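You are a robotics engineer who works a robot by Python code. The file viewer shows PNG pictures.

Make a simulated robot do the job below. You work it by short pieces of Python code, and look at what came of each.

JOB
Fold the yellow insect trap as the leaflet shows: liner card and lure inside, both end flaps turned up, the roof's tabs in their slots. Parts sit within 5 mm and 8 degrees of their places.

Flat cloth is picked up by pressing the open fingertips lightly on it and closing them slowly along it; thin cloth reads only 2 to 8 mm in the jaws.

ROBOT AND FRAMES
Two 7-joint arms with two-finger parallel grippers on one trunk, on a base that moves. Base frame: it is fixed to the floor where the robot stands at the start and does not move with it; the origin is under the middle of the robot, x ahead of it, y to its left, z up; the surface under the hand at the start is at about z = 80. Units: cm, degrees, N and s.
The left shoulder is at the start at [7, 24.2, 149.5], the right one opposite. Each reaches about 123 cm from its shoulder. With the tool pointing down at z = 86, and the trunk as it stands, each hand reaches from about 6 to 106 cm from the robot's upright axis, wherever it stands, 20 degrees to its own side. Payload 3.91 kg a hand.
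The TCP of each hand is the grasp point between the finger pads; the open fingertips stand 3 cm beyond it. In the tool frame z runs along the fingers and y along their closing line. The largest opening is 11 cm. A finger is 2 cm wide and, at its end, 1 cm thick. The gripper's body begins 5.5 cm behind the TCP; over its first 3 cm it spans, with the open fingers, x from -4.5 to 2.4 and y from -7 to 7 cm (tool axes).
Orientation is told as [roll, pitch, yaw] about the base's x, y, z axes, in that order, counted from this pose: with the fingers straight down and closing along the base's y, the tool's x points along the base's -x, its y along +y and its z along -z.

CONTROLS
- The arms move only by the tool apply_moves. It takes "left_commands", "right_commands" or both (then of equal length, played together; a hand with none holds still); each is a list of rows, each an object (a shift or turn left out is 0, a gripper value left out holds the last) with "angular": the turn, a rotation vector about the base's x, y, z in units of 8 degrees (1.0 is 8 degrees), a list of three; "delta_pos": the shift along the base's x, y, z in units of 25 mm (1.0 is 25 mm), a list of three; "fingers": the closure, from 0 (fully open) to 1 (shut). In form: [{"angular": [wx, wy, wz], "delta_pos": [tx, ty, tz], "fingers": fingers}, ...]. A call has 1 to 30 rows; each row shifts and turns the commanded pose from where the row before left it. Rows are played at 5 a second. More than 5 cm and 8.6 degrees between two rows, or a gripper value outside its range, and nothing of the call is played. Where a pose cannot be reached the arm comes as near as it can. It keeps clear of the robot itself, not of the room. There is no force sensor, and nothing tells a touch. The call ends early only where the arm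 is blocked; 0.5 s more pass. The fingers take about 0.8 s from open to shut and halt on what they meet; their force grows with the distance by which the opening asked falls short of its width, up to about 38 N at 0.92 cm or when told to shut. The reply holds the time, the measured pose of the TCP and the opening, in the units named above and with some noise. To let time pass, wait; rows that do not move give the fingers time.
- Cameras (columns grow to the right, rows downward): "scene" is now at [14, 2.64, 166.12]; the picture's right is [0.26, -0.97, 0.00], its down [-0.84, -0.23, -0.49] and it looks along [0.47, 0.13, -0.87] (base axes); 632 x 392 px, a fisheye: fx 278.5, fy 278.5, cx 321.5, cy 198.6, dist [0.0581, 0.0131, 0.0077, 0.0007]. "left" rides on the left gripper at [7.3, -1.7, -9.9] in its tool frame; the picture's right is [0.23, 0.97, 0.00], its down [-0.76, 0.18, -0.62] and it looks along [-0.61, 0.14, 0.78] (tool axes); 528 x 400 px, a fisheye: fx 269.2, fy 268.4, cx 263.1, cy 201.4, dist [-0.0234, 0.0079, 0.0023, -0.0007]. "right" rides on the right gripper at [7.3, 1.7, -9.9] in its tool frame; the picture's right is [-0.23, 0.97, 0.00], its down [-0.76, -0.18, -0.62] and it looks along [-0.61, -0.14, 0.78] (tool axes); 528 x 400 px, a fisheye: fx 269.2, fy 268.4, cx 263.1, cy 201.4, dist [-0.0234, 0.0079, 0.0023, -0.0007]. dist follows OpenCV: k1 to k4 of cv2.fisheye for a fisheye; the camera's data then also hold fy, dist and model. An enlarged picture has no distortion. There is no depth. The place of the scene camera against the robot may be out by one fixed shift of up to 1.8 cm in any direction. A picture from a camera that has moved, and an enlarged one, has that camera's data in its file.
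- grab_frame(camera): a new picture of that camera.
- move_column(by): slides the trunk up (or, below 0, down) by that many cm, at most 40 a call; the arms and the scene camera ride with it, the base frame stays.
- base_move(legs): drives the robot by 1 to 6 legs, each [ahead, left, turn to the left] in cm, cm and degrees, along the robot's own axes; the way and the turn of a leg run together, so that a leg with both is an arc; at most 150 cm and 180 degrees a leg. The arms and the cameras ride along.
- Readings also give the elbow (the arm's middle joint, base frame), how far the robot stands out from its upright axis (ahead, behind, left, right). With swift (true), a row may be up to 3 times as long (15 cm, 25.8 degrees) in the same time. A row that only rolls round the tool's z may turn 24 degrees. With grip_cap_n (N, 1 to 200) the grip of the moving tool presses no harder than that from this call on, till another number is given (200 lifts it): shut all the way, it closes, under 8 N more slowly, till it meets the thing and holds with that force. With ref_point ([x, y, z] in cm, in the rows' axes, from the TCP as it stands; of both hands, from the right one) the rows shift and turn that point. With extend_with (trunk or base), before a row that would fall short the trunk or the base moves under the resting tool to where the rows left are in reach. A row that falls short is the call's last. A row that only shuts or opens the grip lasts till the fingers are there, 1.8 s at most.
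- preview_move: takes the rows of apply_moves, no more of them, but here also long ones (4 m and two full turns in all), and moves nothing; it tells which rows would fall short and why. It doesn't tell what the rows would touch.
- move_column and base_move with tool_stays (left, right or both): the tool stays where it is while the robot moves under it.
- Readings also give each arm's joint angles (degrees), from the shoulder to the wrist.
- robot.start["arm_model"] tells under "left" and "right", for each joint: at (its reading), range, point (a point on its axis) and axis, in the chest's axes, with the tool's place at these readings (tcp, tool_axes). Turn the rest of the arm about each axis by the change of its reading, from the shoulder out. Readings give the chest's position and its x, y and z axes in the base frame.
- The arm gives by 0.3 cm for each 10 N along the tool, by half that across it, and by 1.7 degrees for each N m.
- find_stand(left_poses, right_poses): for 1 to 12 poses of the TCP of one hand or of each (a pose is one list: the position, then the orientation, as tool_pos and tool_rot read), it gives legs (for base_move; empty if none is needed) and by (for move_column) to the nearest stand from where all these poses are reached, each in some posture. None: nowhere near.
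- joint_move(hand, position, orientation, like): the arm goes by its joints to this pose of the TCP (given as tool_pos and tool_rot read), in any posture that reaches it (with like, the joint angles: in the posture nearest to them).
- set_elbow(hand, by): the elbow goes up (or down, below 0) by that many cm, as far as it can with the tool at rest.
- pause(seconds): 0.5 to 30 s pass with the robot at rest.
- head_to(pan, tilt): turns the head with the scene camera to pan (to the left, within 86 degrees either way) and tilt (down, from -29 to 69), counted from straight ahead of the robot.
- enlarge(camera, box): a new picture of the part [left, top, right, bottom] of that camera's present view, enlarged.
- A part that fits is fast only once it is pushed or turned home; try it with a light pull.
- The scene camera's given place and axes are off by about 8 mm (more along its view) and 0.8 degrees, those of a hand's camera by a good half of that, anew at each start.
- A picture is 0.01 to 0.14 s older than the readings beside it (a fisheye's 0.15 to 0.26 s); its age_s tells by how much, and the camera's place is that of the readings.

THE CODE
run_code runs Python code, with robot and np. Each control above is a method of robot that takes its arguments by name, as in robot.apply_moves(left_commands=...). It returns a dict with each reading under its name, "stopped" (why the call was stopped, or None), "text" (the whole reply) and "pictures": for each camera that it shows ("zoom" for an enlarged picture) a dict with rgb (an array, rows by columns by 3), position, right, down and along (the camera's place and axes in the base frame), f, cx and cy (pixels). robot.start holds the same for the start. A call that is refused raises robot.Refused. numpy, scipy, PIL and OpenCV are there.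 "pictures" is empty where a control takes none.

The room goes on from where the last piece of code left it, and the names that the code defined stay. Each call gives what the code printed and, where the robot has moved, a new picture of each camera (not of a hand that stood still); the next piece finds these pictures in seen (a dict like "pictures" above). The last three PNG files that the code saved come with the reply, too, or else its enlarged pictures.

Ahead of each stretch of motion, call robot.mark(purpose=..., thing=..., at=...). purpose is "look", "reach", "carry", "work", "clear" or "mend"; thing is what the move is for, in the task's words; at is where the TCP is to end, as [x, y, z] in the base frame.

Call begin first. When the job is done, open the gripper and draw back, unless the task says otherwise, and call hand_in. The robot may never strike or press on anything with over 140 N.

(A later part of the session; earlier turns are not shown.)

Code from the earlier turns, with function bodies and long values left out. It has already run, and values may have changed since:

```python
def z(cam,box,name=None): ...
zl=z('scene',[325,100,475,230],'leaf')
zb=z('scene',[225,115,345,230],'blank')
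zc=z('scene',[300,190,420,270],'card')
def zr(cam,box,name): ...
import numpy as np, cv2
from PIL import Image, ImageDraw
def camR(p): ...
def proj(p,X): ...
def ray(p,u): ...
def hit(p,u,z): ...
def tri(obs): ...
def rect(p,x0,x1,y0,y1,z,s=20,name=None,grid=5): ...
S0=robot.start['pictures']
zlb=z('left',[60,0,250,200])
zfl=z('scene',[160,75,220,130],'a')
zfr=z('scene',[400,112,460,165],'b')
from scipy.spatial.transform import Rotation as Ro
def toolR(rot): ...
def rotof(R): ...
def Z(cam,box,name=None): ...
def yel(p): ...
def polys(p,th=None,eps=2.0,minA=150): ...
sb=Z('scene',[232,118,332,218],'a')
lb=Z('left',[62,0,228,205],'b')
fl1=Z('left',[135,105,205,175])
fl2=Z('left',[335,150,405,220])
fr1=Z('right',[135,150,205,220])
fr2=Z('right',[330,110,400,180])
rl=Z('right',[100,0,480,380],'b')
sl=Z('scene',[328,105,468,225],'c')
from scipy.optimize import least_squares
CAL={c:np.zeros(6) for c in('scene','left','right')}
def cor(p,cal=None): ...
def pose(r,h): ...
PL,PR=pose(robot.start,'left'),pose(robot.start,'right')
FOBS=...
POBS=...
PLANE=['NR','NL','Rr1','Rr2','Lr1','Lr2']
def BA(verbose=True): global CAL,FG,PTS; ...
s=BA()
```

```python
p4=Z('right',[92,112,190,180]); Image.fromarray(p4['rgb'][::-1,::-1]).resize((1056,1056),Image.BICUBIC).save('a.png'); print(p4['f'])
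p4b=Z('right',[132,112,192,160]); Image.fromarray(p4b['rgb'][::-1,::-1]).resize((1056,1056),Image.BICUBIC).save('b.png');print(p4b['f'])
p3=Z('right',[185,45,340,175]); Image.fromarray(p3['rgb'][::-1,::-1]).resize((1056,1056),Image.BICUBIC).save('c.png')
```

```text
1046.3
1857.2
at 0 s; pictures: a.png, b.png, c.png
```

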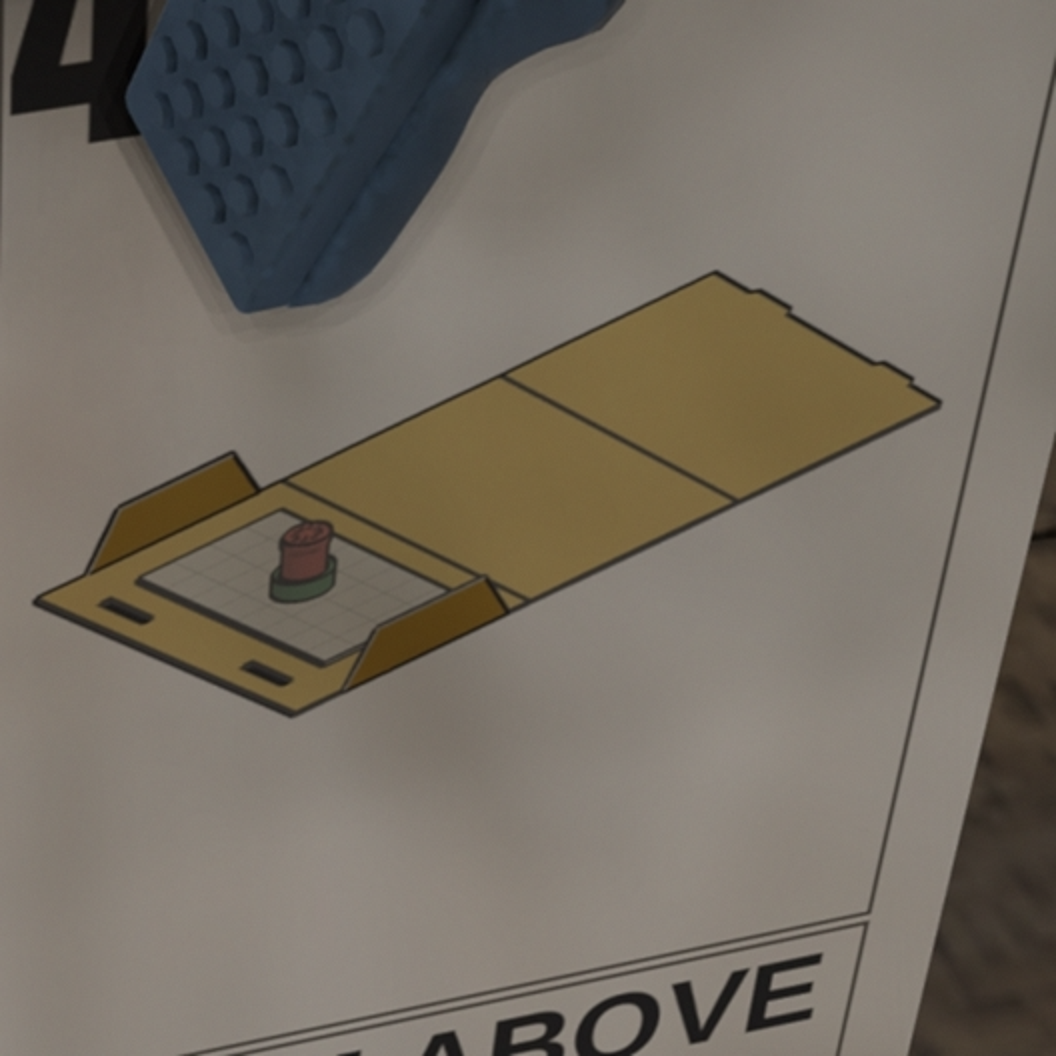

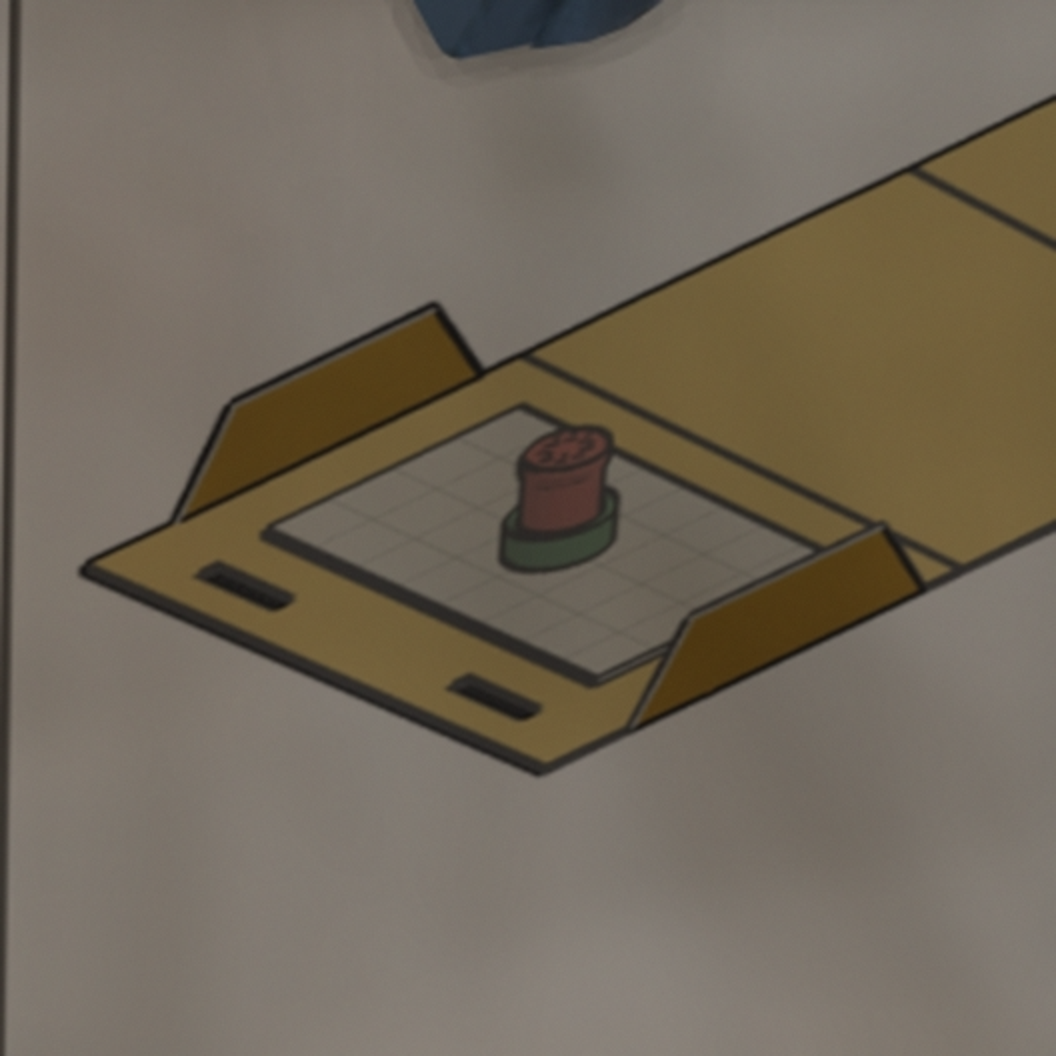

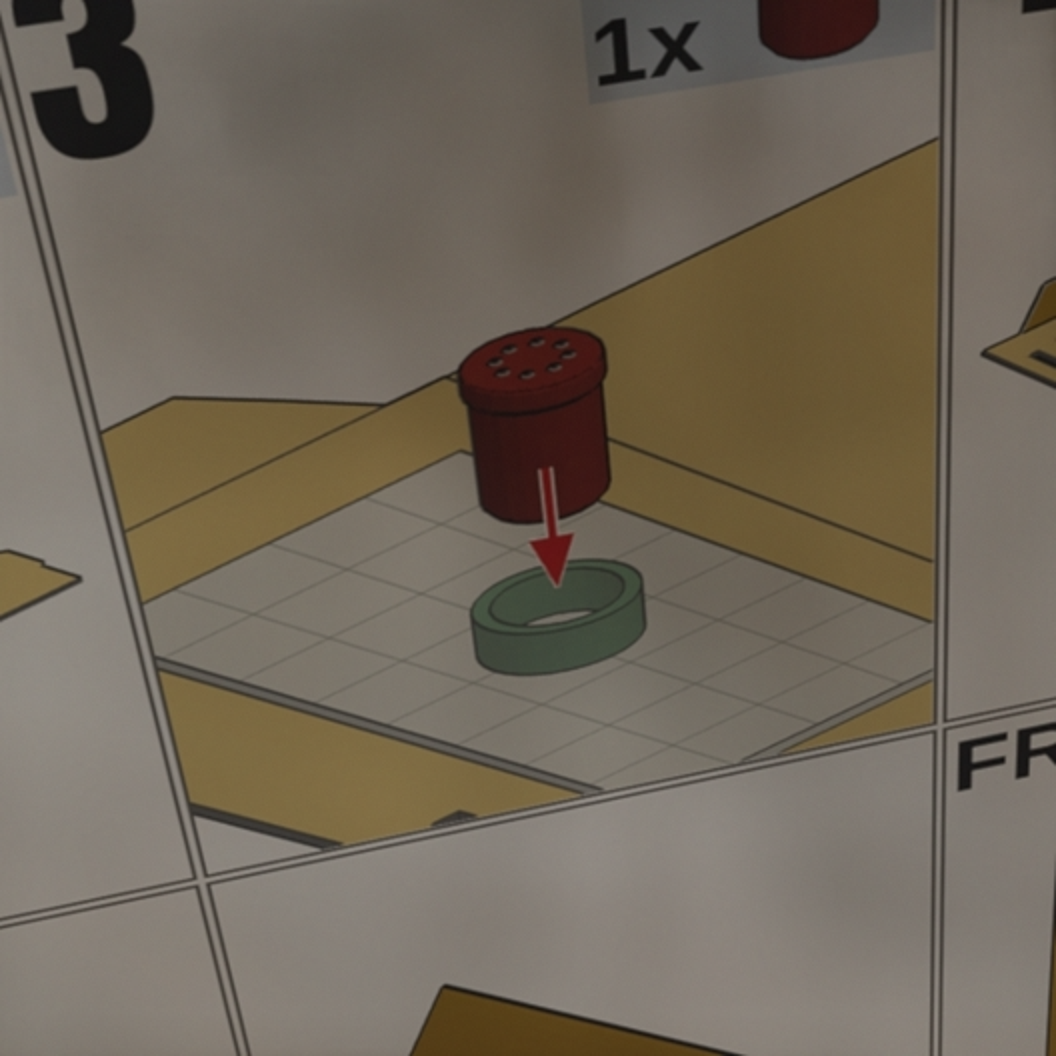

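```python
O=(PTS['NR']+PTS['NL'])/2; ev=PTS['NL']-PTS['NR']; ev/=np.linalg.norm(ev); eu=np.array([ev[1],-ev[0],0]); ez=np.array([0,0,1.])
print(O,np.degrees(np.arctan2(eu[1],eu[0])))
def loc(X): return np.array([(X-O)@eu,(X-O)@ev,X[2]-O[2]])
for n in list(PTS)[:12]: print(n,loc(PTS[n]))
for P in polys(sb):
    print([loc(hit(cor(sb),u,O[2]))[:2].round(2).tolist() for u in P])
# crease profile
for p in (sb,lb):
    us=np.arange(10,28,0.02); prof=0
    for v in np.linspace(-10,-6,40):
        uv=proj(cor(p),O+us[:,None]*eu+v*ev).astype(np.float32)
        prof=prof+cv2.remap(p['rgb'][...,0].astype(np.float32),uv[None,:,0],uv[None,:,1],cv2.INTER_LINEAR)[0]
    from scipy.ndimage import gaussian_filter1d as g1
    d=g1(prof,5)-g1(prof,40)
    print(us[us<18][np.argmin(d[us<18])],us[us>18][np.argmin(d[us>18])])
H,_=cv2.findHomography(np.array([[86,566],[542,767],[958,566],[524,355],[914,169]],float),np.array([[0,11],[0,-11],[13.6,-11],[13.6,11],[25.6,11]],float))
print(cv2.perspectiveTransform(np.array([[[264,538],[595,686],[524,412],[268,530],[597,678],[524,404],[178,521],[483,373],[633,727],[923,592]]],float),H))
sc=Z('scene',[358,205,418,260]); su=Z('scene',[295,195,340,240],'a')
for u in [(123,175),(528,267),(509,456),(88,357)]: print(hit(cor(sc),u,81.2))
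print(hit(cor(sc),(315,300),82.2))
```

```text
[55.46 35.5  80.27] -4.805085221843807
NR [  0. -11.  -0.]
NL [ 0. 11.  0.]
Rr1 [  2.82 -10.97   0.  ]
Ro1 [  4.49 -14.17   0.03]
Ro2 [ 10.68 -14.19   0.02]
Rr2 [ 12.37 -11.    -0.  ]
Lr1 [ 2.79 10.99 -0.  ]
Lo1 [ 4.49 14.2   0.  ]
Lo2 [10.68 14.18  0.01]
Lr2 [12.37 10.98 -0.  ]
FR [ 37.14 -10.98   0.  ]
FL [37.04 10.89  0.03]
[[1.45, -4.11], [1.94, -4.11], [2.03, -4.35], [2.03, -7.66], [1.86, -7.88], [1.34, -7.82], [1.34, -4.32]]
[[1.56, 7.89], [2.02, 7.84], [2.01, 4.14], [1.42, 4.17], [1.35, 4.36], [1.34, 7.78]]
[[37.09, 10.9], [12.34, 10.96], [10.66, 14.17], [4.5, 14.18], [2.79, 10.97], [0.02, 11.0], [0.03, -10.96], [2.83, -10.97], [4.52, -14.14], [5.21, -14.19], [10.67, -14.16], [12.37, -10.98], [37.12, -10.96], [37.12, -8.14], [37.49, -7.23], [37.48, -4.6], [37.11, -4.33], [37.08, 4.09], [37.45, 4.59], [37.47, 7.36], [37.1, 7.68]]
13.579999999999924 25.55999999999967
13.619999999999923 25.599999999999667
[[[  3.61   8.12]
  [  3.66  -7.98]
  [ 11.73   8.18]
  [  3.93   8.42]
  [  3.97  -7.59]
  [ 11.99   8.58]
  [  2.88  11.04]
  [ 12.35  11.12]
  [  2.83 -11.23]
  [ 12.15 -11.49]]]
[58.67 -1.   81.2 ]
[ 58.84 -17.07  81.2 ]
[ 50.88 -17.14  81.2 ]
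[50.68 -1.1  81.2 ]
[54.82 -9.05 82.2 ]
at 0 s; pictures: a.png
```

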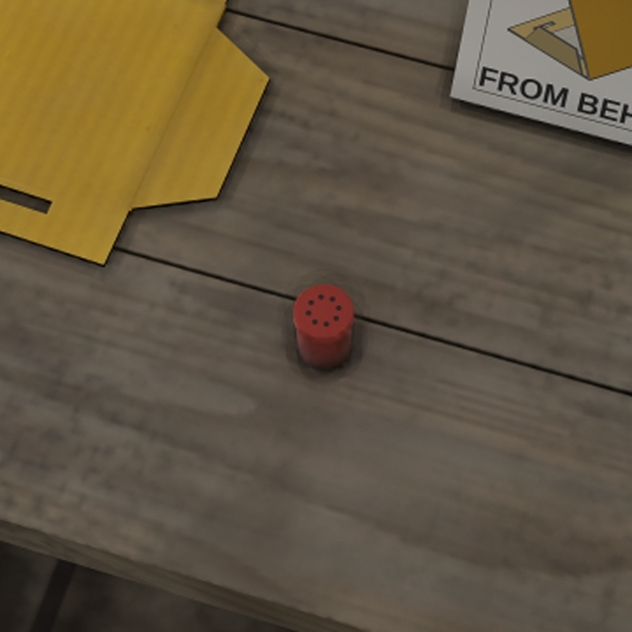

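```python
from scipy.interpolate import PchipInterpolator
from scipy.spatial.transform import Slerp
CMD={h:[np.array(robot.start[h+'_tool_pos']),toolR(robot.start[h+'_tool_rot']),11.0] for h in('left','right')}
LAST=robot.start
def rowsof(h,poses,start=None):
    P,R,w=start or CMD[h]; rows=[]
    for P2,R2,w2 in poses:
        rv=np.degrees(Ro.from_matrix(R2@R.T).as_rotvec())
        rows.append({'delta_pos':[float(v) for v in (np.array(P2)-P)/2.5],'angular':[float(v) for v in rv/8],'fingers':float(np.clip(1-w2/11,0,1))}); P,R=np.array(P2),R2
    return rows
def path(h,wps,n=None,vp=3.5,vr=7.0,start=None,ease=0.6):
    # smooth path through waypoints (pos,R,width); None keeps the last
    cur=list(start or CMD[h]); W=[cur]
    for w in wps:
        cur=[cur[i] if w[i] is None else (np.array(w[i],float) if i<2 else w[i]) for i in range(3)]; W.append(cur)
    d=[max(np.linalg.norm(b[0]-a[0])/vp,np.degrees(Ro.from_matrix(b[1]@a[1].T).magnitude())/vr,abs(b[2]-a[2])/4,0.3) for a,b in zip(W,W[1:])]
    T=np.r_[0,np.cumsum(d)]
    fp=PchipInterpolator(T,np.array([w[0] for w in W])); fr=Slerp(T,Ro.from_matrix(np.array([w[1] for w in W])))
    N=n or max(1,int(np.ceil(T[-1]*1.1)))
    while True:
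        s=np.arange(1,N+1)/N; t=np.clip(T[-1]*((1-ease)*s+ease*(3*s*s-2*s**3)),0,T[-1])
        out=[[fp(x),fr(x).as_matrix(),float(np.interp(x,T,[w[2] for w in W]))] for x in t]
        rows=rowsof(h,out,W[0])
        if all(np.linalg.norm(r['delta_pos'])<1.97 and np.linalg.norm(r['angular'])<1.06 for r in rows): return out
        N+=1
def report(r,hs=('left','right')):
    for h in hs:
        P,R,w=pose(r,h)
        print(h,P,np.array(r[h+'_tool_rot']),'w',w,'| err',P-CMD[h][0],np.degrees(Ro.from_matrix(R@CMD[h][1].T).as_rotvec()),'j',np.array(r[h+'_joint angles']).round(),'elb',np.array(r[h+'_elbow']).round())
    print('t',r['t'],'stopped',r['stopped'])
def play(L=None,R=None,quiet=False,**kw):
    global LAST
    n=max(len(L or []),len(R or []))
    L=L and L+[L[-1]]*(n-len(L)); R=R and R+[R[-1]]*(n-len(R))
    for i in range(0,n,30):
        a={}
        if L: a['left_commands']=rowsof('left',L[i:i+30])
        if R: a['right_commands']=rowsof('right',R[i:i+30])
        r=robot.apply_moves(**a,**kw); LAST=r
        if L: CMD['left']=list(L[i:i+30][-1])
        if R: CMD['right']=list(R[i:i+30][-1])
        if r['stopped'] or 'short' in r['text']: print(r['text']); break
    if not quiet: report(r,[h for h,x in(('left',L),('right',R)) if x])
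    return r
def prev(h,poses,start=None):
    r=robot.preview_move(**{h+'_commands':rowsof(h,poses,start)}); print(r['text'][:900]); return r
def mark(p,t,at): robot.mark(purpose=p,thing=t,at=[float(v) for v in at])
def Y(yaw): return toolR([0,0,yaw])
pp=path('right',[([69,-13,106],Y(10),11),([58,-10,100],Y(60),10.5),([54.77,-9.08,90],Y(90.65),10.2)])
print(len(pp)); prev('right',pp)
mark('reach','liner card',[54.77,-9.08,83.8])
r=play(R=pp)
```

```text
15
every row is in reach
t: 0.9
left_tool_pos: [62.92, 57.03, 113.93]
left_tool_rot: [-0.1, 0.3, -0.1]
left_width: 11.02
left_joint angles: [19.5, 73.6, -26.1, 110.2, 73.3, -89.8, 26.5]
left_elbow: [15.49, 75.86, 134.79]
right_tool_pos: [74.5, -13.42, 106.01]
right_tool_rot: [0.0, 0.3, 1.4]
right_width: 10.98
right_joint angles: [31.4, 21.1, -33.6, 101.6, 36.8, -114.4, 38.1]
right_elbow: [36.18, -42.08, 107.48]
right joints allow a turn about the tool's z of: [130.0, -230.0]
trunk travel left (down, up): [-94.0, 0.0]
robot x, y, heading: [0.47, -0.02, 0.0]
stands out: [81.2, 27.0, 85.4, 50.6]
chest position: [1.12, 0.64, 149.3]
chest axes: [[1.0, -0.0002, -0.0072], [0.0002, 1.0, -0.0042], [0.0072, 0.0042, 1.0]]
head pan, tilt: [15.1, 60.5]
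stopped in row 2 (right hand): the arm was blocked; the commanded pose is now the measured one
right [ 74.5  -13.42 106.01] [0.  0.3 1.4] w 10.98 | err [19.73 -4.34 16.01] [ -0.24   0.23 -89.25] j [  31.   21.  -34.  102.   37. -114.   38.] elb [ 36. -42. 107.]
t 0.9 stopped stopped in row 2 (right hand): the arm was blocked; the commanded pose is now the measured one
at 1 s; pictures: scene, right
```

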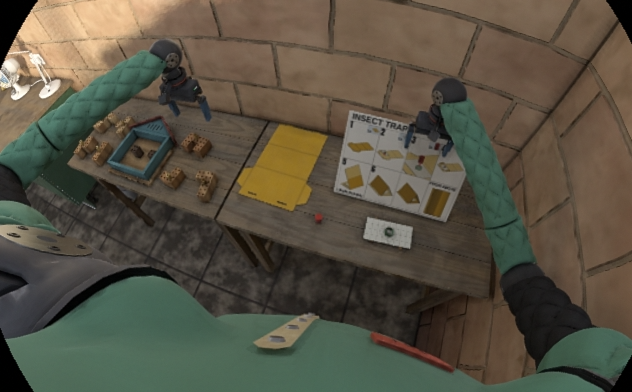

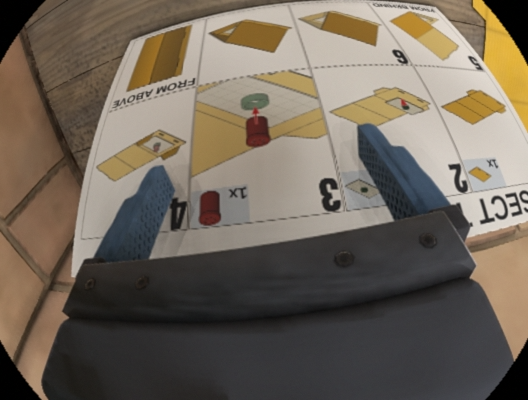

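```python
def sync(h):
    P,R,w=pose(LAST,h); CMD[h]=[P,R,CMD[h][2]]
sync('right')
for c in seen: seen[c]['cam']=c
s=cor(seen['scene'])
a=Z('scene',[380,180,630,392],'a')
rect(s,-20,130,-90,190,0,4,'b',grid=20)
rect(s,20,110,-70,170,80,4,'c',grid=10)
```

```text
at 1 s; pictures: a.png, b.png, c.png
```

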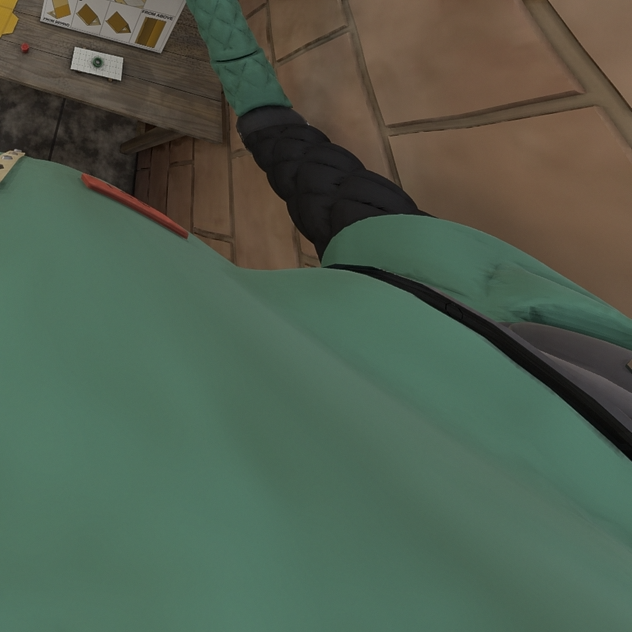

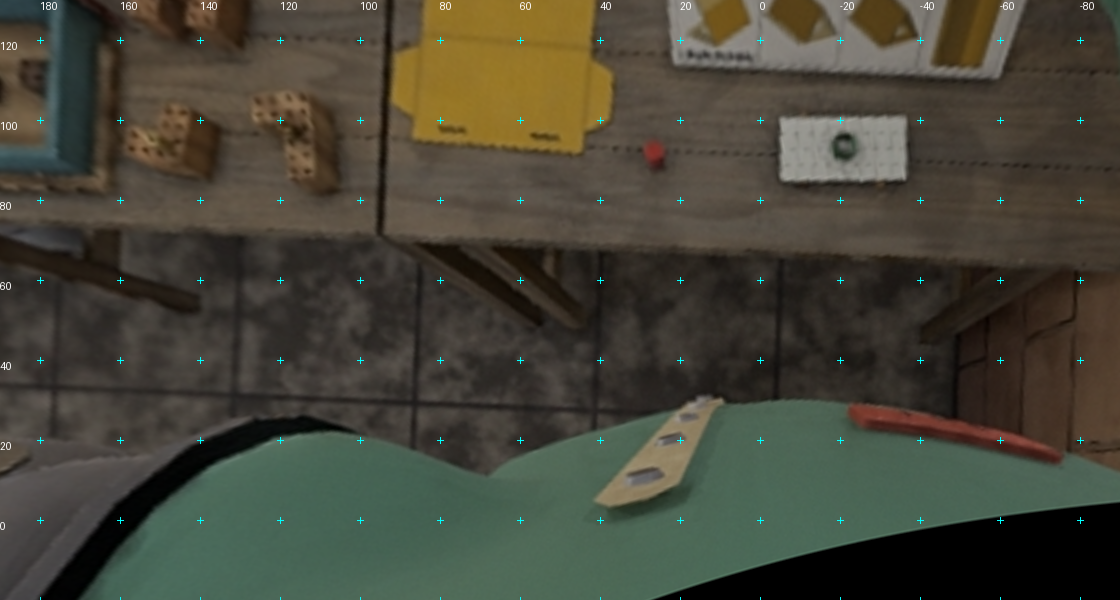

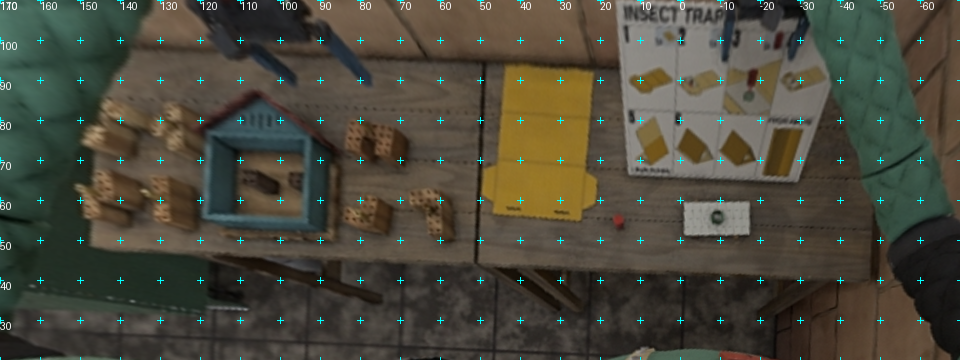

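```python
mark('mend','liner card (room for the elbow)',[74.5,20.6,106])
r=robot.base_move(legs=[[0,34,0]],tool_stays='left'); LAST=r
print(r['text'])
sync('left');sync('right')
```

```text
t: 8.2
left_tool_pos: [62.92, 56.78, 113.98]
left_tool_rot: [-0.1, 0.3, -0.1]
left_width: 11.02
left_joint angles: [34.4, 43.9, -41.1, 122.0, 59.0, -110.7, 55.2]
left_elbow: [32.16, 93.4, 117.49]
right_tool_pos: [74.61, 20.43, 105.97]
right_tool_rot: [-0.1, 0.3, 1.3]
right_width: 10.98
right_joint angles: [31.4, 20.9, -33.7, 101.8, 36.6, -114.7, 38.4]
right_elbow: [36.2, -7.85, 107.64]
trunk travel left (down, up): [-94.0, 0.0]
robot x, y, heading: [0.03, 33.34, 0.1]
stands out: [81.3, 27.0, 69.8, 50.7]
chest position: [1.28, 33.89, 149.33]
chest axes: [[1.0, -0.0007, -0.0085], [0.0007, 1.0, -0.0015], [0.0085, 0.0015, 1.0]]
head pan, tilt: [15.1, 60.5]
at 8 s; pictures: scene, right
```

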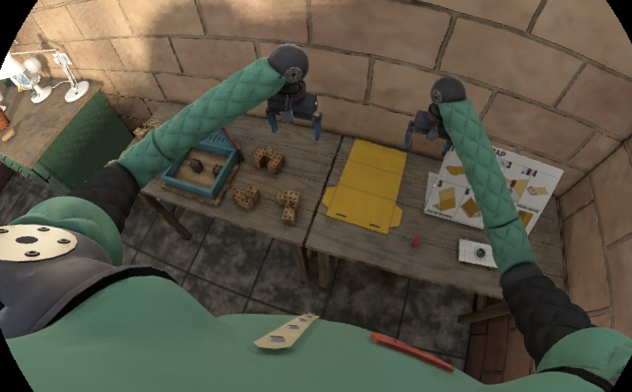

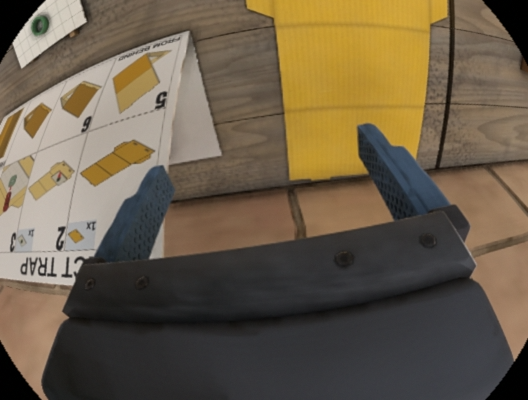

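```python
sb2=Z('scene',[315,132,420,240],'a'); rb2=Z('right',[235,0,455,200],'b'); rc2=Z('right',[5,0,100,80],'c')
for p in (sb2,rb2):
    for P in polys(p,minA=1000): print(P.round(1).tolist())
for n in list(PTS)[:12]: print(n,proj(cor(sb2),PTS[n]).round(1),proj(cor(rb2),PTS[n]).round(1))
```

```text
[[240.1999969482422, 51.599998474121094], [134.0, 322.1000061035156], [130.3000030517578, 324.1000061035156], [78.80000305175781, 330.29998779296875], [46.400001525878906, 407.8999938964844], [85.19999694824219, 445.8999938964844], [70.5, 483.29998779296875], [420.1000061035156, 595.2000122070312], [429.20001220703125, 558.7000122070312], [432.3999938964844, 554.2999877929688], [489.0, 546.5999755859375], [509.3999938964844, 460.79998779296875], [466.0, 424.3999938964844], [466.0, 417.1000061035156], [539.5, 131.1999969482422], [495.29998779296875, 119.5999984741211], [490.70001220703125, 113.9000015258789], [451.79998779296875, 104.0], [445.8999938964844, 106.4000015258789], [333.20001220703125, 76.69999694824219], [320.79998779296875, 68.9000015258789], [289.1000061035156, 60.599998474121094], [283.1000061035156, 63.099998474121094]]
[[24.5, 0.0], [6.300000190734863, 21.200000762939453], [23.600000381469727, 162.39999389648438], [72.69999694824219, 187.8000030517578], [92.4000015258789, 481.70001220703125], [148.5, 480.6000061035156], [156.5, 476.5], [215.5, 470.6000061035156], [200.0, 443.70001220703125], [200.0, 393.0], [220.6999969482422, 388.0], [227.1999969482422, 388.0], [236.89999389648438, 392.0], [263.5, 423.3999938964844], [286.1000061035156, 421.8999938964844], [308.8999938964844, 443.5], [406.0, 137.3000030517578], [472.1000061035156, 92.19999694824219], [506.79998779296875, 0.0]]
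NR [[421.6 595.9]] [[  53.6 -135.8]]
NL [[ 71.5 483.3]] [[ 531.2 -238.6]]
Rr1 [[431.8 554.5]] [[ 60.  -42.9]]
Ro1 [[490.2 546.8]] [[ 7.8 15.6]]
Ro2 [[511.1 460.6]] [[ 24.6 159. ]]
Rr2 [[466.2 423. ]] [[ 74.  184.4]]
Lr1 [[ 86.5 445.7]] [[ 495.9 -130. ]]
Lo1 [[ 47.4 408. ]] [[543.6 -84.8]]
Lo2 [[ 79.8 329.8]] [[478.3  86.8]]
Lr2 [[134.4 323.2]] [[411.2 132.8]]
FR [[541.1 131. ]] [[ 93.2 481.6]]
FL [[241.6  52. ]] [[305.  460.8]]
at 8 s; pictures: a.png, b.png, c.png
```

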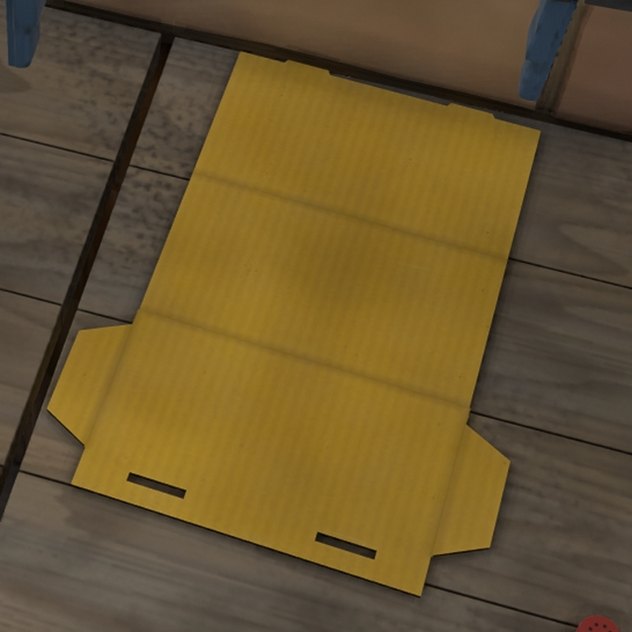

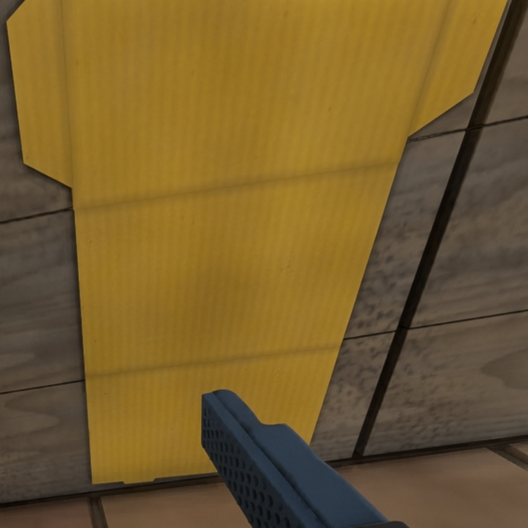

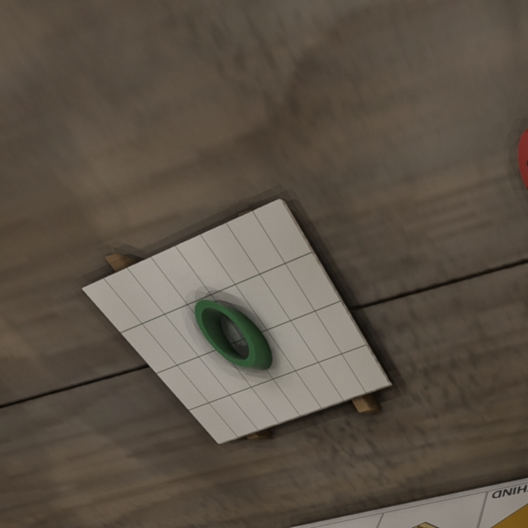

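```python
for n,u in {'NR':(420.4,595.6),'NL':(70.2,483.6),'Rr1':(430.6,554.8),'Ro1':(489.3,546.9),'Ro2':(509.8,460.6),'Rr2':(465.5,423.3),'Lr1':(84.9,446),'Lo1':(46,408),'Lo2':(78.5,330),'Lr2':(133.2,323.5),'FR':(539.9,130.9),'FL':(240,51.2)}.items(): POBS[n].append((sb2,u))
for n,u in {'Ro1':(5.9,21.1),'Ro2':(23.2,162.7),'Rr2':(72.4,188),'FR':(92,482.1),'Lo2':(472.5,92.4),'Lr2':(406.3,137.5)}.items(): POBS[n].append((rb2,u))
POBS['cFR']+=[(sc,(528,267)),(rc2,(219,444))]
POBS['cFL']=[(sc,(123,175)),(rc2,(388,385))]
POBS['cNL']=[(sc,(88,357)),(rc2,(281,199))]
POBS['cNR']=[(sc,(509,456)),(rc2,(82,288))]
s=BA()
C=np.mean([PTS[n] for n in('cFR','cFL','cNL','cNR')],0); print(C)
pp=path('right',[([62,6,101],Y(40),10.6),([C[0],C[1],90],Y(90.6),10.2)])
print(len(pp)); prev('right',pp)
mark('reach','liner card',[C[0],C[1],83.8])
r=play(R=pp)
```

```text
{'scene': array([-0.14, -1.15,  0.23, -0.55,  0.21, -0.1 ]), 'left': array([-0.57,  0.11,  0.36,  0.13, -0.15,  0.16]), 'right': array([ 0.21,  0.19,  0.17, -0.04, -0.41,  0.2 ])} [-0.03  0.06 -0.01] plane 80.11134369529462 +- 0.13520788960501948 rms 0.40373676335437025
NR [54.69 24.53 80.11] [0.1  0.06 0.14]
NL [56.49 46.49 80.11] [0.1  0.06 0.14]
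Rr1 [57.5  24.32 80.11] [0.1  0.06 0.14]
Ro1 [58.9  20.97 80.12] [0.1  0.05 0.15]
Ro2 [65.08 20.46 80.13] [0.1  0.05 0.15]
Rr2 [67.03 23.49 80.11] [0.1  0.05 0.14]
Lr1 [59.27 46.25 80.11] [0.1  0.06 0.14]
Lo1 [61.24 49.31 80.15] [0.11 0.06 0.19]
Lo2 [67.42 48.79 80.14] [0.1  0.06 0.16]
Lr2 [68.85 45.46 80.11] [0.11 0.06 0.14]
FR [91.74 21.5  80.15] [0.16 0.07 0.21]
FL [93.51 43.37 80.18] [0.21 0.08 0.25]
g1 [72.42  1.4  92.7 ] [0.1  0.08 0.19]
g2 [71.95 -8.47 92.45] [0.12 0.07 0.23]
g3 [ 71.45 -18.68  92.38] [0.13 0.1  0.25]
g4 [66.04 12.67 80.35] [0.12 0.1  0.19]
g5 [ 64.29 -29.21  80.49] [0.13 0.12 0.24]
cFR [ 58.93 -17.08  81.26] [0.11 0.06 0.17]
cFL [58.7  -1.07 81.35] [0.11 0.06 0.17]
cNL [50.74 -1.17 81.26] [0.11 0.06 0.17]
cNR [ 50.94 -17.16  81.31] [0.11 0.06 0.18]
[54.83 -9.12 81.3 ]
15
every row is in reach
right [54.58 -9.49 90.12] [ 0.2  0.1 90.5] w 10.26 | err [-0.25 -0.37  0.12] [-0.1  0.2 -0.1] j [ 20.  66. -53. 112.  56. -72. -48.] elb [ 17. -39. 127.]
t 12.2 stopped None
at 12 s; pictures: scene, right
```

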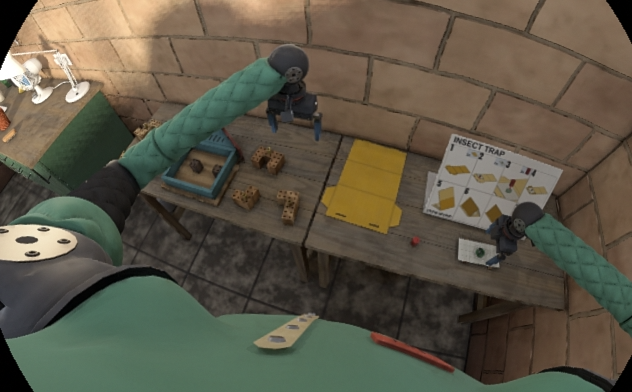

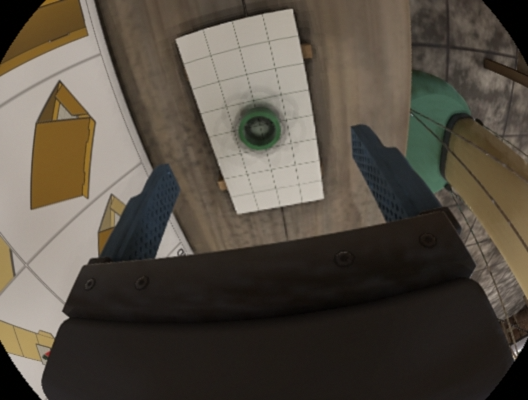

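```python
print(r['text'])
rc3=Z('right',[140,0,365,225],'a'); sc3=Z('scene',[450,205,530,285],'b')
for n in('cFR','cFL','cNL','cNR'): print(n,proj(cor(rc3),PTS[n]).round(1),proj(cor(sc3),PTS[n]).round(1))
def white(p,th):
    q=dict(p); g=p['rgb'].min(2); q['rgb']=np.stack([g,g,0*g],2); return polys(q,th=th,minA=3000,eps=4)
print(rc3['rgb'][200,230],rc3['rgb'][200,60])
for P in white(rc3,125): print(P.round(1).tolist())
```

```text
t: 12.2
left_tool_pos: [62.89, 56.5, 113.94]
left_tool_rot: [0.0, 0.3, -0.1]
left_width: 11.02
left_joint angles: [34.4, 43.9, -41.1, 121.6, 59.0, -110.5, 55.0]
left_elbow: [32.37, 93.89, 117.5]
right_tool_pos: [54.58, -9.49, 90.12]
right_tool_rot: [0.2, 0.1, 90.5]
right_width: 10.26
right_joint angles: [19.9, 66.1, -53.4, 112.0, 55.5, -72.0, -47.8]
right_elbow: [17.43, -38.66, 127.24]
right joints allow a turn about the tool's z of: [290.0, -130.0]
trunk travel left (down, up): [-94.0, 0.0]
robot x, y, heading: [0.03, 33.33, 0.1]
stands out: [69.3, 27.0, 69.5, 82.1]
chest position: [1.04, 33.64, 149.52]
chest axes: [[1.0, -0.0008, -0.0068], [0.0008, 1.0, 0.0014], [0.0068, -0.0014, 1.0]]
head pan, tilt: [15.1, 60.5]
cFR [[107.3 155.9]] [[347.7 308.2]]
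cFL [[245.3 508.5]] [[ 63.9 244.3]]
cNL [[392.1 481.4]] [[ 64.1 372.3]]
cNR [[345.3  85.9]] [[361.7 441.9]]
[150 144 133] [87 75 63]
[[82.30000305175781, 438.5], [69.19999694824219, 413.79998779296875], [0.0, 458.1000061035156], [-0.0, 464.70001220703125], [35.5, 488.20001220703125], [45.70000076293945, 475.70001220703125], [68.5, 466.3999938964844]]
[[381.0, 329.9], [337.2, 340.4], [342.7, 380.9], [370.0, 377.0], [343.4, 383.2], [347.0, 413.0], [340.9, 383.3], [325.9, 388.0], [303.2, 407.5], [304.0, 419.0], [300.0, 405.9], [257.5, 403.0], [263.0, 428.0], [253.8, 402.6], [214.9, 410.5], [227.6, 443.4], [237.0, 443.0], [228.3, 445.7], [250.1, 503.8], [397.3, 477.7]]
[[0.0, 286.79998779296875], [-0.0, 450.8999938964844], [66.30000305175781, 408.5]]
[[246.1999969482422, 187.89999389648438], [195.1999969482422, 202.10000610351562], [212.6999969482422, 259.0], [261.1000061035156, 246.89999389648438]]
[[303.20001220703125, 171.89999389648438], [249.6999969482422, 186.8000030517578], [263.8999938964844, 246.10000610351562], [314.29998779296875, 233.1999969482422]]
[[361.8999938964844, 155.8000030517578], [306.5, 171.10000610351562], [317.0, 232.6999969482422], [368.70001220703125, 219.3000030517578]]
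[[169.10000610351562, 133.60000610351562], [115.0999984741211, 149.3000030517578], [139.39999389648438, 213.10000610351562], [189.8000030517578, 198.89999389648438]]
[[227.6999969482422, 115.80000305175781], [173.0, 131.89999389648438], [193.8000030517578, 197.89999389648438], [244.8000030517578, 184.0]]
[[289.29998779296875, 98.0999984741211], [233.1999969482422, 115.19999694824219], [249.1999969482422, 182.8000030517578], [302.29998779296875, 168.3000030517578]]
[[353.6000061035156, 77.80000305175781], [294.20001220703125, 96.30000305175781], [306.1000061035156, 167.10000610351562], [361.29998779296875, 151.89999389648438]]
at 12 s; pictures: a.png, b.png
```

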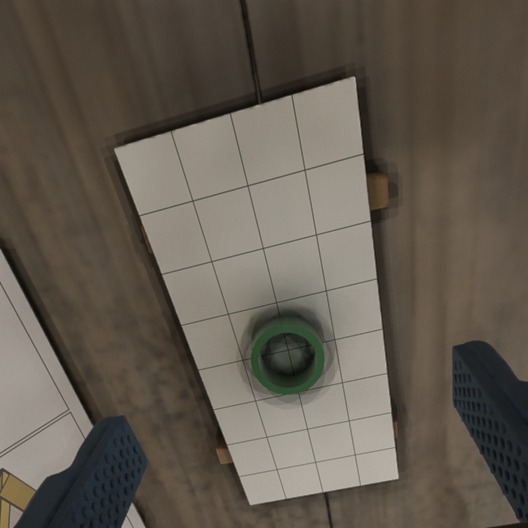

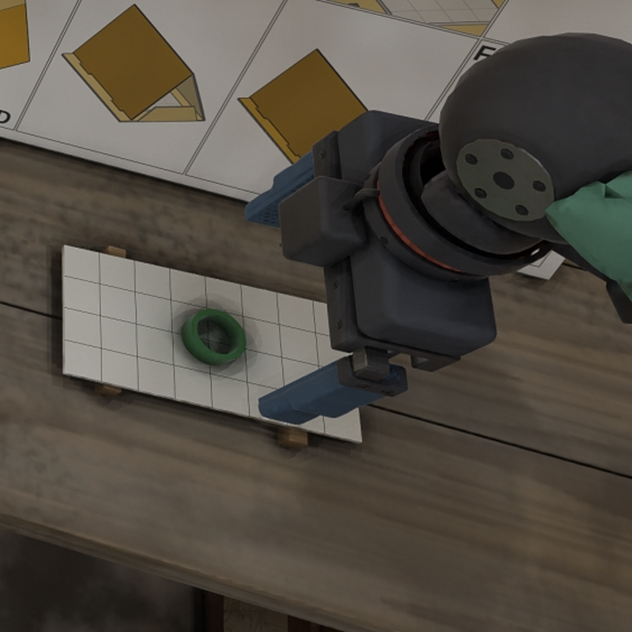

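```python
for n,u in {'cFR':(114.3,148.6),'cFL':(250,504),'cNL':(397.8,478),'cNR':(354.6,76.8)}.items(): POBS[n].append((rc3,u))
for n,u in {'cFL':(63.5,244.7),'cNL':(63.5,373),'cNR':(361.5,442)}.items(): POBS[n].append((sc3,u))
PR2=pose(LAST,'right')
FOBS+=[(sc3,PR2,-1,-1,(245,206),4),(sc3,PR2,-1,1,(259,399),4)]
print(proj(cor(sc3),PR2[0]+np.array([[-1,-5.2,3],[1,-5.2,3],[-1,5.2,3],[1,5.2,3]])@PR2[1].T))
s=BA()
C=np.mean([PTS[n] for n in('cFR','cFL','cNL','cNR')],0); print(C)
```

```text
[[247.36 222.04]
 [285.11 230.39]
 [259.74 400.83]
 [299.93 410.31]]
{'scene': array([-0.09, -1.38,  0.01, -0.3 ,  0.2 , -0.13]), 'left': array([-0.55,  0.18,  0.36, -0.16, -0.08,  0.14]), 'right': array([ 0.26,  0.28,  0.18, -0.37, -0.19,  0.34])} [-0.03  0.07  0.  ] plane 80.07850790586424 +- 0.1224444435149165 rms 0.6416681535027298
NR [54.49 24.4  80.08] [0.05 0.05 0.12]
NL [56.32 46.41 80.08] [0.06 0.05 0.12]
Rr1 [57.3  24.19 80.08] [0.06 0.05 0.12]
Ro1 [58.71 20.85 80.12] [0.05 0.04 0.13]
Ro2 [64.9  20.33 80.1 ] [0.05 0.05 0.14]
Rr2 [66.86 23.37 80.08] [0.06 0.05 0.12]
Lr1 [59.09 46.16 80.08] [0.06 0.05 0.12]
Lo1 [61.07 49.23 80.08] [0.08 0.06 0.18]
Lo2 [67.27 48.71 80.06] [0.07 0.06 0.14]
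Lr2 [68.68 45.35 80.08] [0.07 0.05 0.12]
FR [91.57 21.36 80.04] [0.14 0.06 0.2 ]
FL [93.34 43.24 80.04] [0.19 0.07 0.25]
g1 [72.31  1.3  92.68] [0.09 0.08 0.19]
g2 [71.85 -8.58 92.41] [0.1  0.07 0.23]
g3 [ 71.39 -18.84  92.23] [0.12 0.1  0.25]
g4 [65.88 12.56 80.31] [0.09 0.1  0.19]
g5 [ 64.11 -29.41  80.42] [0.09 0.11 0.23]
cFR [ 58.69 -17.24  81.3 ] [0.03 0.03 0.13]
cFL [58.49 -1.26 81.29] [0.04 0.04 0.13]
cNL [50.5  -1.34 81.29] [0.03 0.04 0.12]
cNR [ 50.68 -17.33  81.43] [0.03 0.04 0.12]
[54.59 -9.29 81.33]
at 12 s; pictures: none, as the robot has not moved
```

```python
FOBS=FOBS[:-2]; s=BA(False)
C=np.mean([PTS[n] for n in('cFR','cFL','cNL','cNR')],0); e=PTS['cFL']+PTS['cNL']-PTS['cFR']-PTS['cNR']; yw=np.degrees(np.arctan2(e[1],e[0])); print(C,yw)
sync('right')
pp=path('right',[([C[0],C[1],86.5],Y(yw),9.6),([C[0],C[1],83.9],None,9.2)],vp=2.0)
r=play(R=pp)
g=Z('right',[120,60,400,340],'a')
```

```text
{'scene': array([-0.09, -1.41, -0.  , -0.29,  0.2 , -0.12]), 'left': array([-0.55,  0.18,  0.36, -0.16, -0.07,  0.15]), 'right': array([ 0.26,  0.28,  0.18, -0.37, -0.18,  0.35])} [-0.03  0.06  0.  ] plane 80.0858161670488 +- 0.12394676845293083 rms 0.6013929571152264
[54.59 -9.3  81.34] 90.67943886018443
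right [54.52 -9.04 83.99] [ 0.  -0.6 90.6] w 9.14 | err [-0.07  0.26  0.09] [ 0.6   0.01 -0.08] j [ 18.  62. -55. 106.  53. -68. -49.] elb [ 17. -37. 124.]
t 13.8 stopped None
at 14 s; pictures: scene, right, a.png
```

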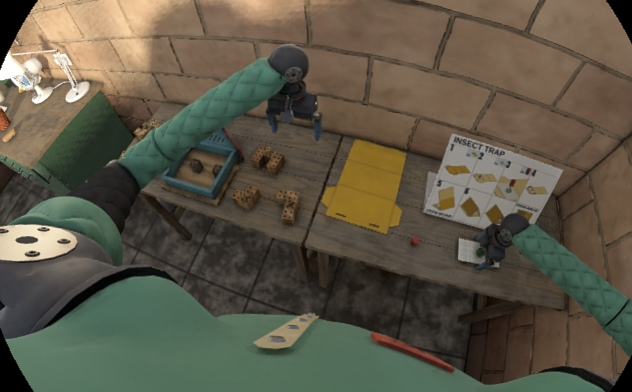

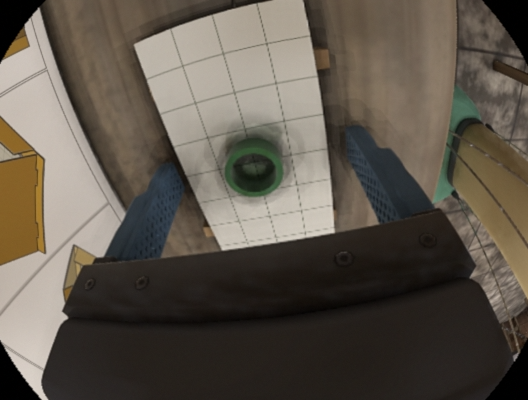

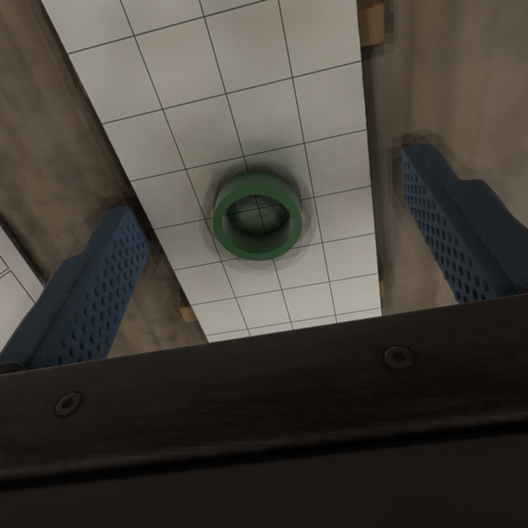

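```python
from scipy.optimize import minimize
from scipy.ndimage import map_coordinates, gaussian_filter
def gridfit(ps,C0,yaw0,name=None,free=(0,1,2,5)):
    pts=[[a,b,0] for a in(-2,0,2) for b in np.arange(-7.8,7.9,.1)]+[[a,b,0] for b in(-6,-4,-2,0,2,4,6) for a in np.arange(-3.8,3.9,.1)]
    pts=np.array([q for q in pts if np.hypot(q[0],q[1])>2.6],float)
    x=np.array([*C0,0,0,yaw0-90.]); free=list(free)
    def W(x): return x[:3]+pts@Ro.from_euler('xyz',x[3:],degrees=True).as_matrix().T
    for sg in(5,2.5,1.2):
        Ds=[]
        for p in ps:
            G=p['rgb'].min(2).astype(np.float32); bg=cv2.medianBlur(G.astype(np.uint8),11).astype(np.float32)
            Ds.append(gaussian_filter(np.clip(bg-G,0,40)*(bg>95),sg))
        def f(v):
            y=x.copy(); y[free]=v; s=0
            for p,D in zip(ps,Ds):
                uv=proj(cor(p),W(y)); s-=map_coordinates(D,uv.T[::-1],order=1).mean()
            return s
        o=minimize(f,x[free],method='Nelder-Mead',options=dict(initial_simplex=np.vstack([x[free],x[free]+np.diag([.15 if i<3 else .7 for i in free])]),xatol=1e-3,fatol=1e-5,maxiter=3000)); x[free]=o.x
    if name:
        im=ps[0]['rgb'].copy()
        for u in proj(cor(ps[0]),W(x))[::3]: cv2.circle(im,tuple(int(round(t)) for t in u),1,(255,0,0),-1)
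        Image.fromarray(im).save(name+'.png')
    return x,o.fun
g2=Z('right',[130,0,370,240])
print(gridfit([g2],C,yw,'a',free=range(6)),gridfit([g2],C,yw), gridfit([rc3],C,yw,free=range(6)))
```

```text
(array([54.74, -9.08, 81.32, -0.23, -0.08,  0.64]), np.float64(-18.162147521972656)) (array([54.74, -9.07, 81.3 ,  0.  ,  0.  ,  0.66]), np.float64(-18.06636619567871)) (array([54.54, -9.35, 81.33, -0.46, -0.16,  0.71]), np.float64(-18.17959213256836))
at 14 s; pictures: a.png
```

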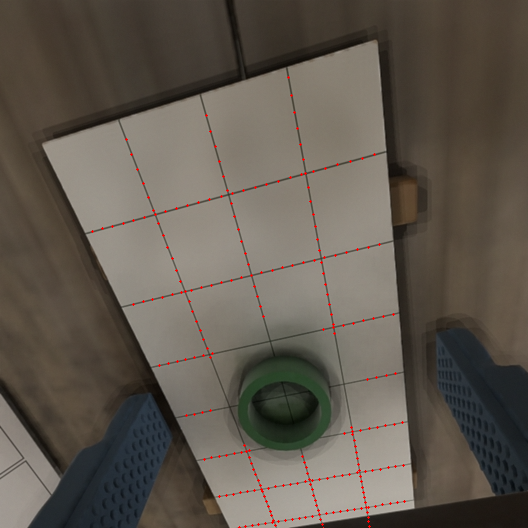

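```python
CAMT={}
for h in('left','right'):
    P,R,w=pose(robot.start,h); p=S0[h]; CAMT[h]=((p['position']-P)@R,camR(p)@R)
print(CAMT)
def toolfrom(p):
    t,M=CAMT[p['cam']]; R=camR(p).T@M; u,_,vt=np.linalg.svd(R); R=u@vt; return p['position']-R@t,R
P,R=toolfrom(g2); print(P,rotof(R))
c=CMD['right']; P1=c[0]+[0.2,0,-0.12]
r=play(R=[[P1,c[1],9.0],[P1,c[1],7.0],[P1,c[1],7.0],[P1,c[1],7.0]],grip_cap_n=10)
g3=Z('right',[130,0,370,240]); x,_=gridfit([g3],[54.6,-9.07,81.3],yw,'a',free=range(6)); P,R=toolfrom(g3); print(x,P,rotof(R),(x[:3]-P)@R)
```

```text
{'left': (array([ 7.23, -1.68, -9.93]), array([[ 0.23,  0.97,  0.  ],
       [-0.76,  0.18, -0.62],
       [-0.61,  0.14,  0.78]])), 'right': (array([ 7.37,  1.59, -9.92]), array([[-0.23,  0.97, -0.  ],
       [-0.76, -0.18, -0.62],
       [-0.61, -0.14,  0.78]]))}
[54.45 -9.06 83.94] [-0.02 -0.41 90.63]
right [54.79 -9.11 83.97] [ 0.1 -0.3 90.5] w 7.95 | err [-0.    0.19  0.19] [ 0.3   0.1  -0.18] j [ 18.  62. -55. 106.  53. -68. -50.] elb [ 18. -37. 123.]
t 15.5 stopped None
[54.68 -9.32 81.31 -0.45 -0.08  0.65] [54.67 -9.25 83.87] [ 0.11 -0.19 90.65] [ 0.07 -0.02  2.56]
at 16 s; pictures: scene, right, a.png
```

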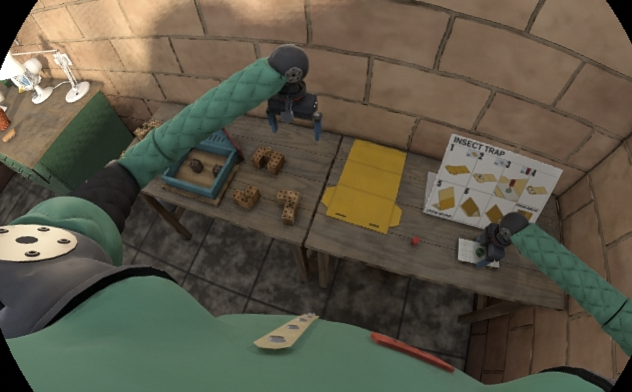

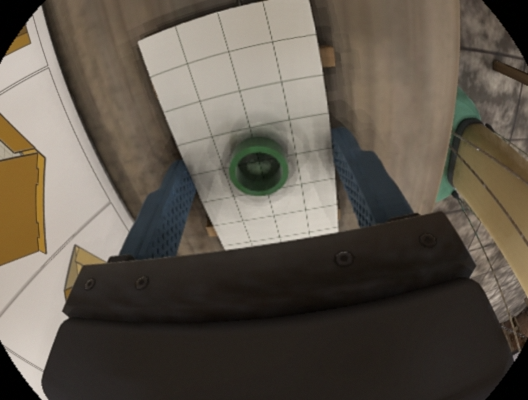

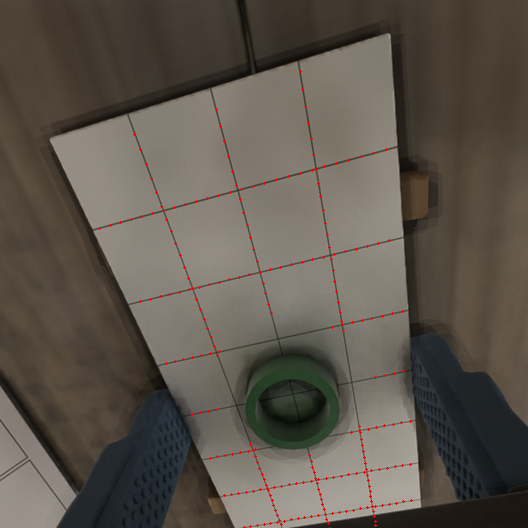

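```python
for h,s_ in(('left',-1),('right',1)): CAMT[h]=(np.array([7.3,1.7*s_,-9.9]),CAMT[h][1])
def setblank():
    global O,ev,eu,YAW
    O=(PTS['NR']+PTS['NL'])/2; e=PTS['NL']-PTS['NR']; f=PTS['FR']+PTS['FL']-2*O
    YAW=(np.degrees(np.arctan2(e[1],e[0]))-90+np.degrees(np.arctan2(f[1],f[0])))/2
    eu=np.array([np.cos(np.radians(YAW)),np.sin(np.radians(YAW)),0]); ev=np.array([-eu[1],eu[0],0])
setblank(); print(O,YAW)
def B(u,v,z): q=O+u*eu+v*ev; q[2]=z; return q
c=CMD['right']
pp=path('right',[(c[0]+[0,0.5,3.5],None,None),([56,3,91],None,None),([60.5,24,90.5],Y(90+YAW+1),None),(B(7.6,0,85.3),Y(90+YAW),None)],vp=3.0)
print(len(pp)); prev('right',pp)
mark('carry','liner card',B(7.6,0,83.3))
r=play(R=pp)
g4=Z('right',[110,0,410,260],'a'); s4=Z('scene',[315,170,420,245],'b')
x,_=gridfit([g4],B(7.6,0,82.7),90+YAW,free=range(6)); P,R=toolfrom(g4); print(x,P,rotof(R),(x[:3]-P)@R)
```

```text
[55.4  35.4  80.09] -4.7569682549600945
19
every row is in reach
right [62.97 35.   85.41] [-0.2 -0.2 85.5] w 7.95 | err [-0.01  0.23  0.11] [ 0.18 -0.22  0.26] j [ 32.  22. -64.  96.  37. -91. -25.] elb [ 35.  -7. 107.]
t 20.5 stopped None
[62.94 35.   82.7  -0.47 -0.5  -4.47] [63.01 35.   85.29] [-0.23 -0.09 85.54] [0.01 0.08 2.59]
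at 20 s; pictures: scene, right, a.png, b.png
```

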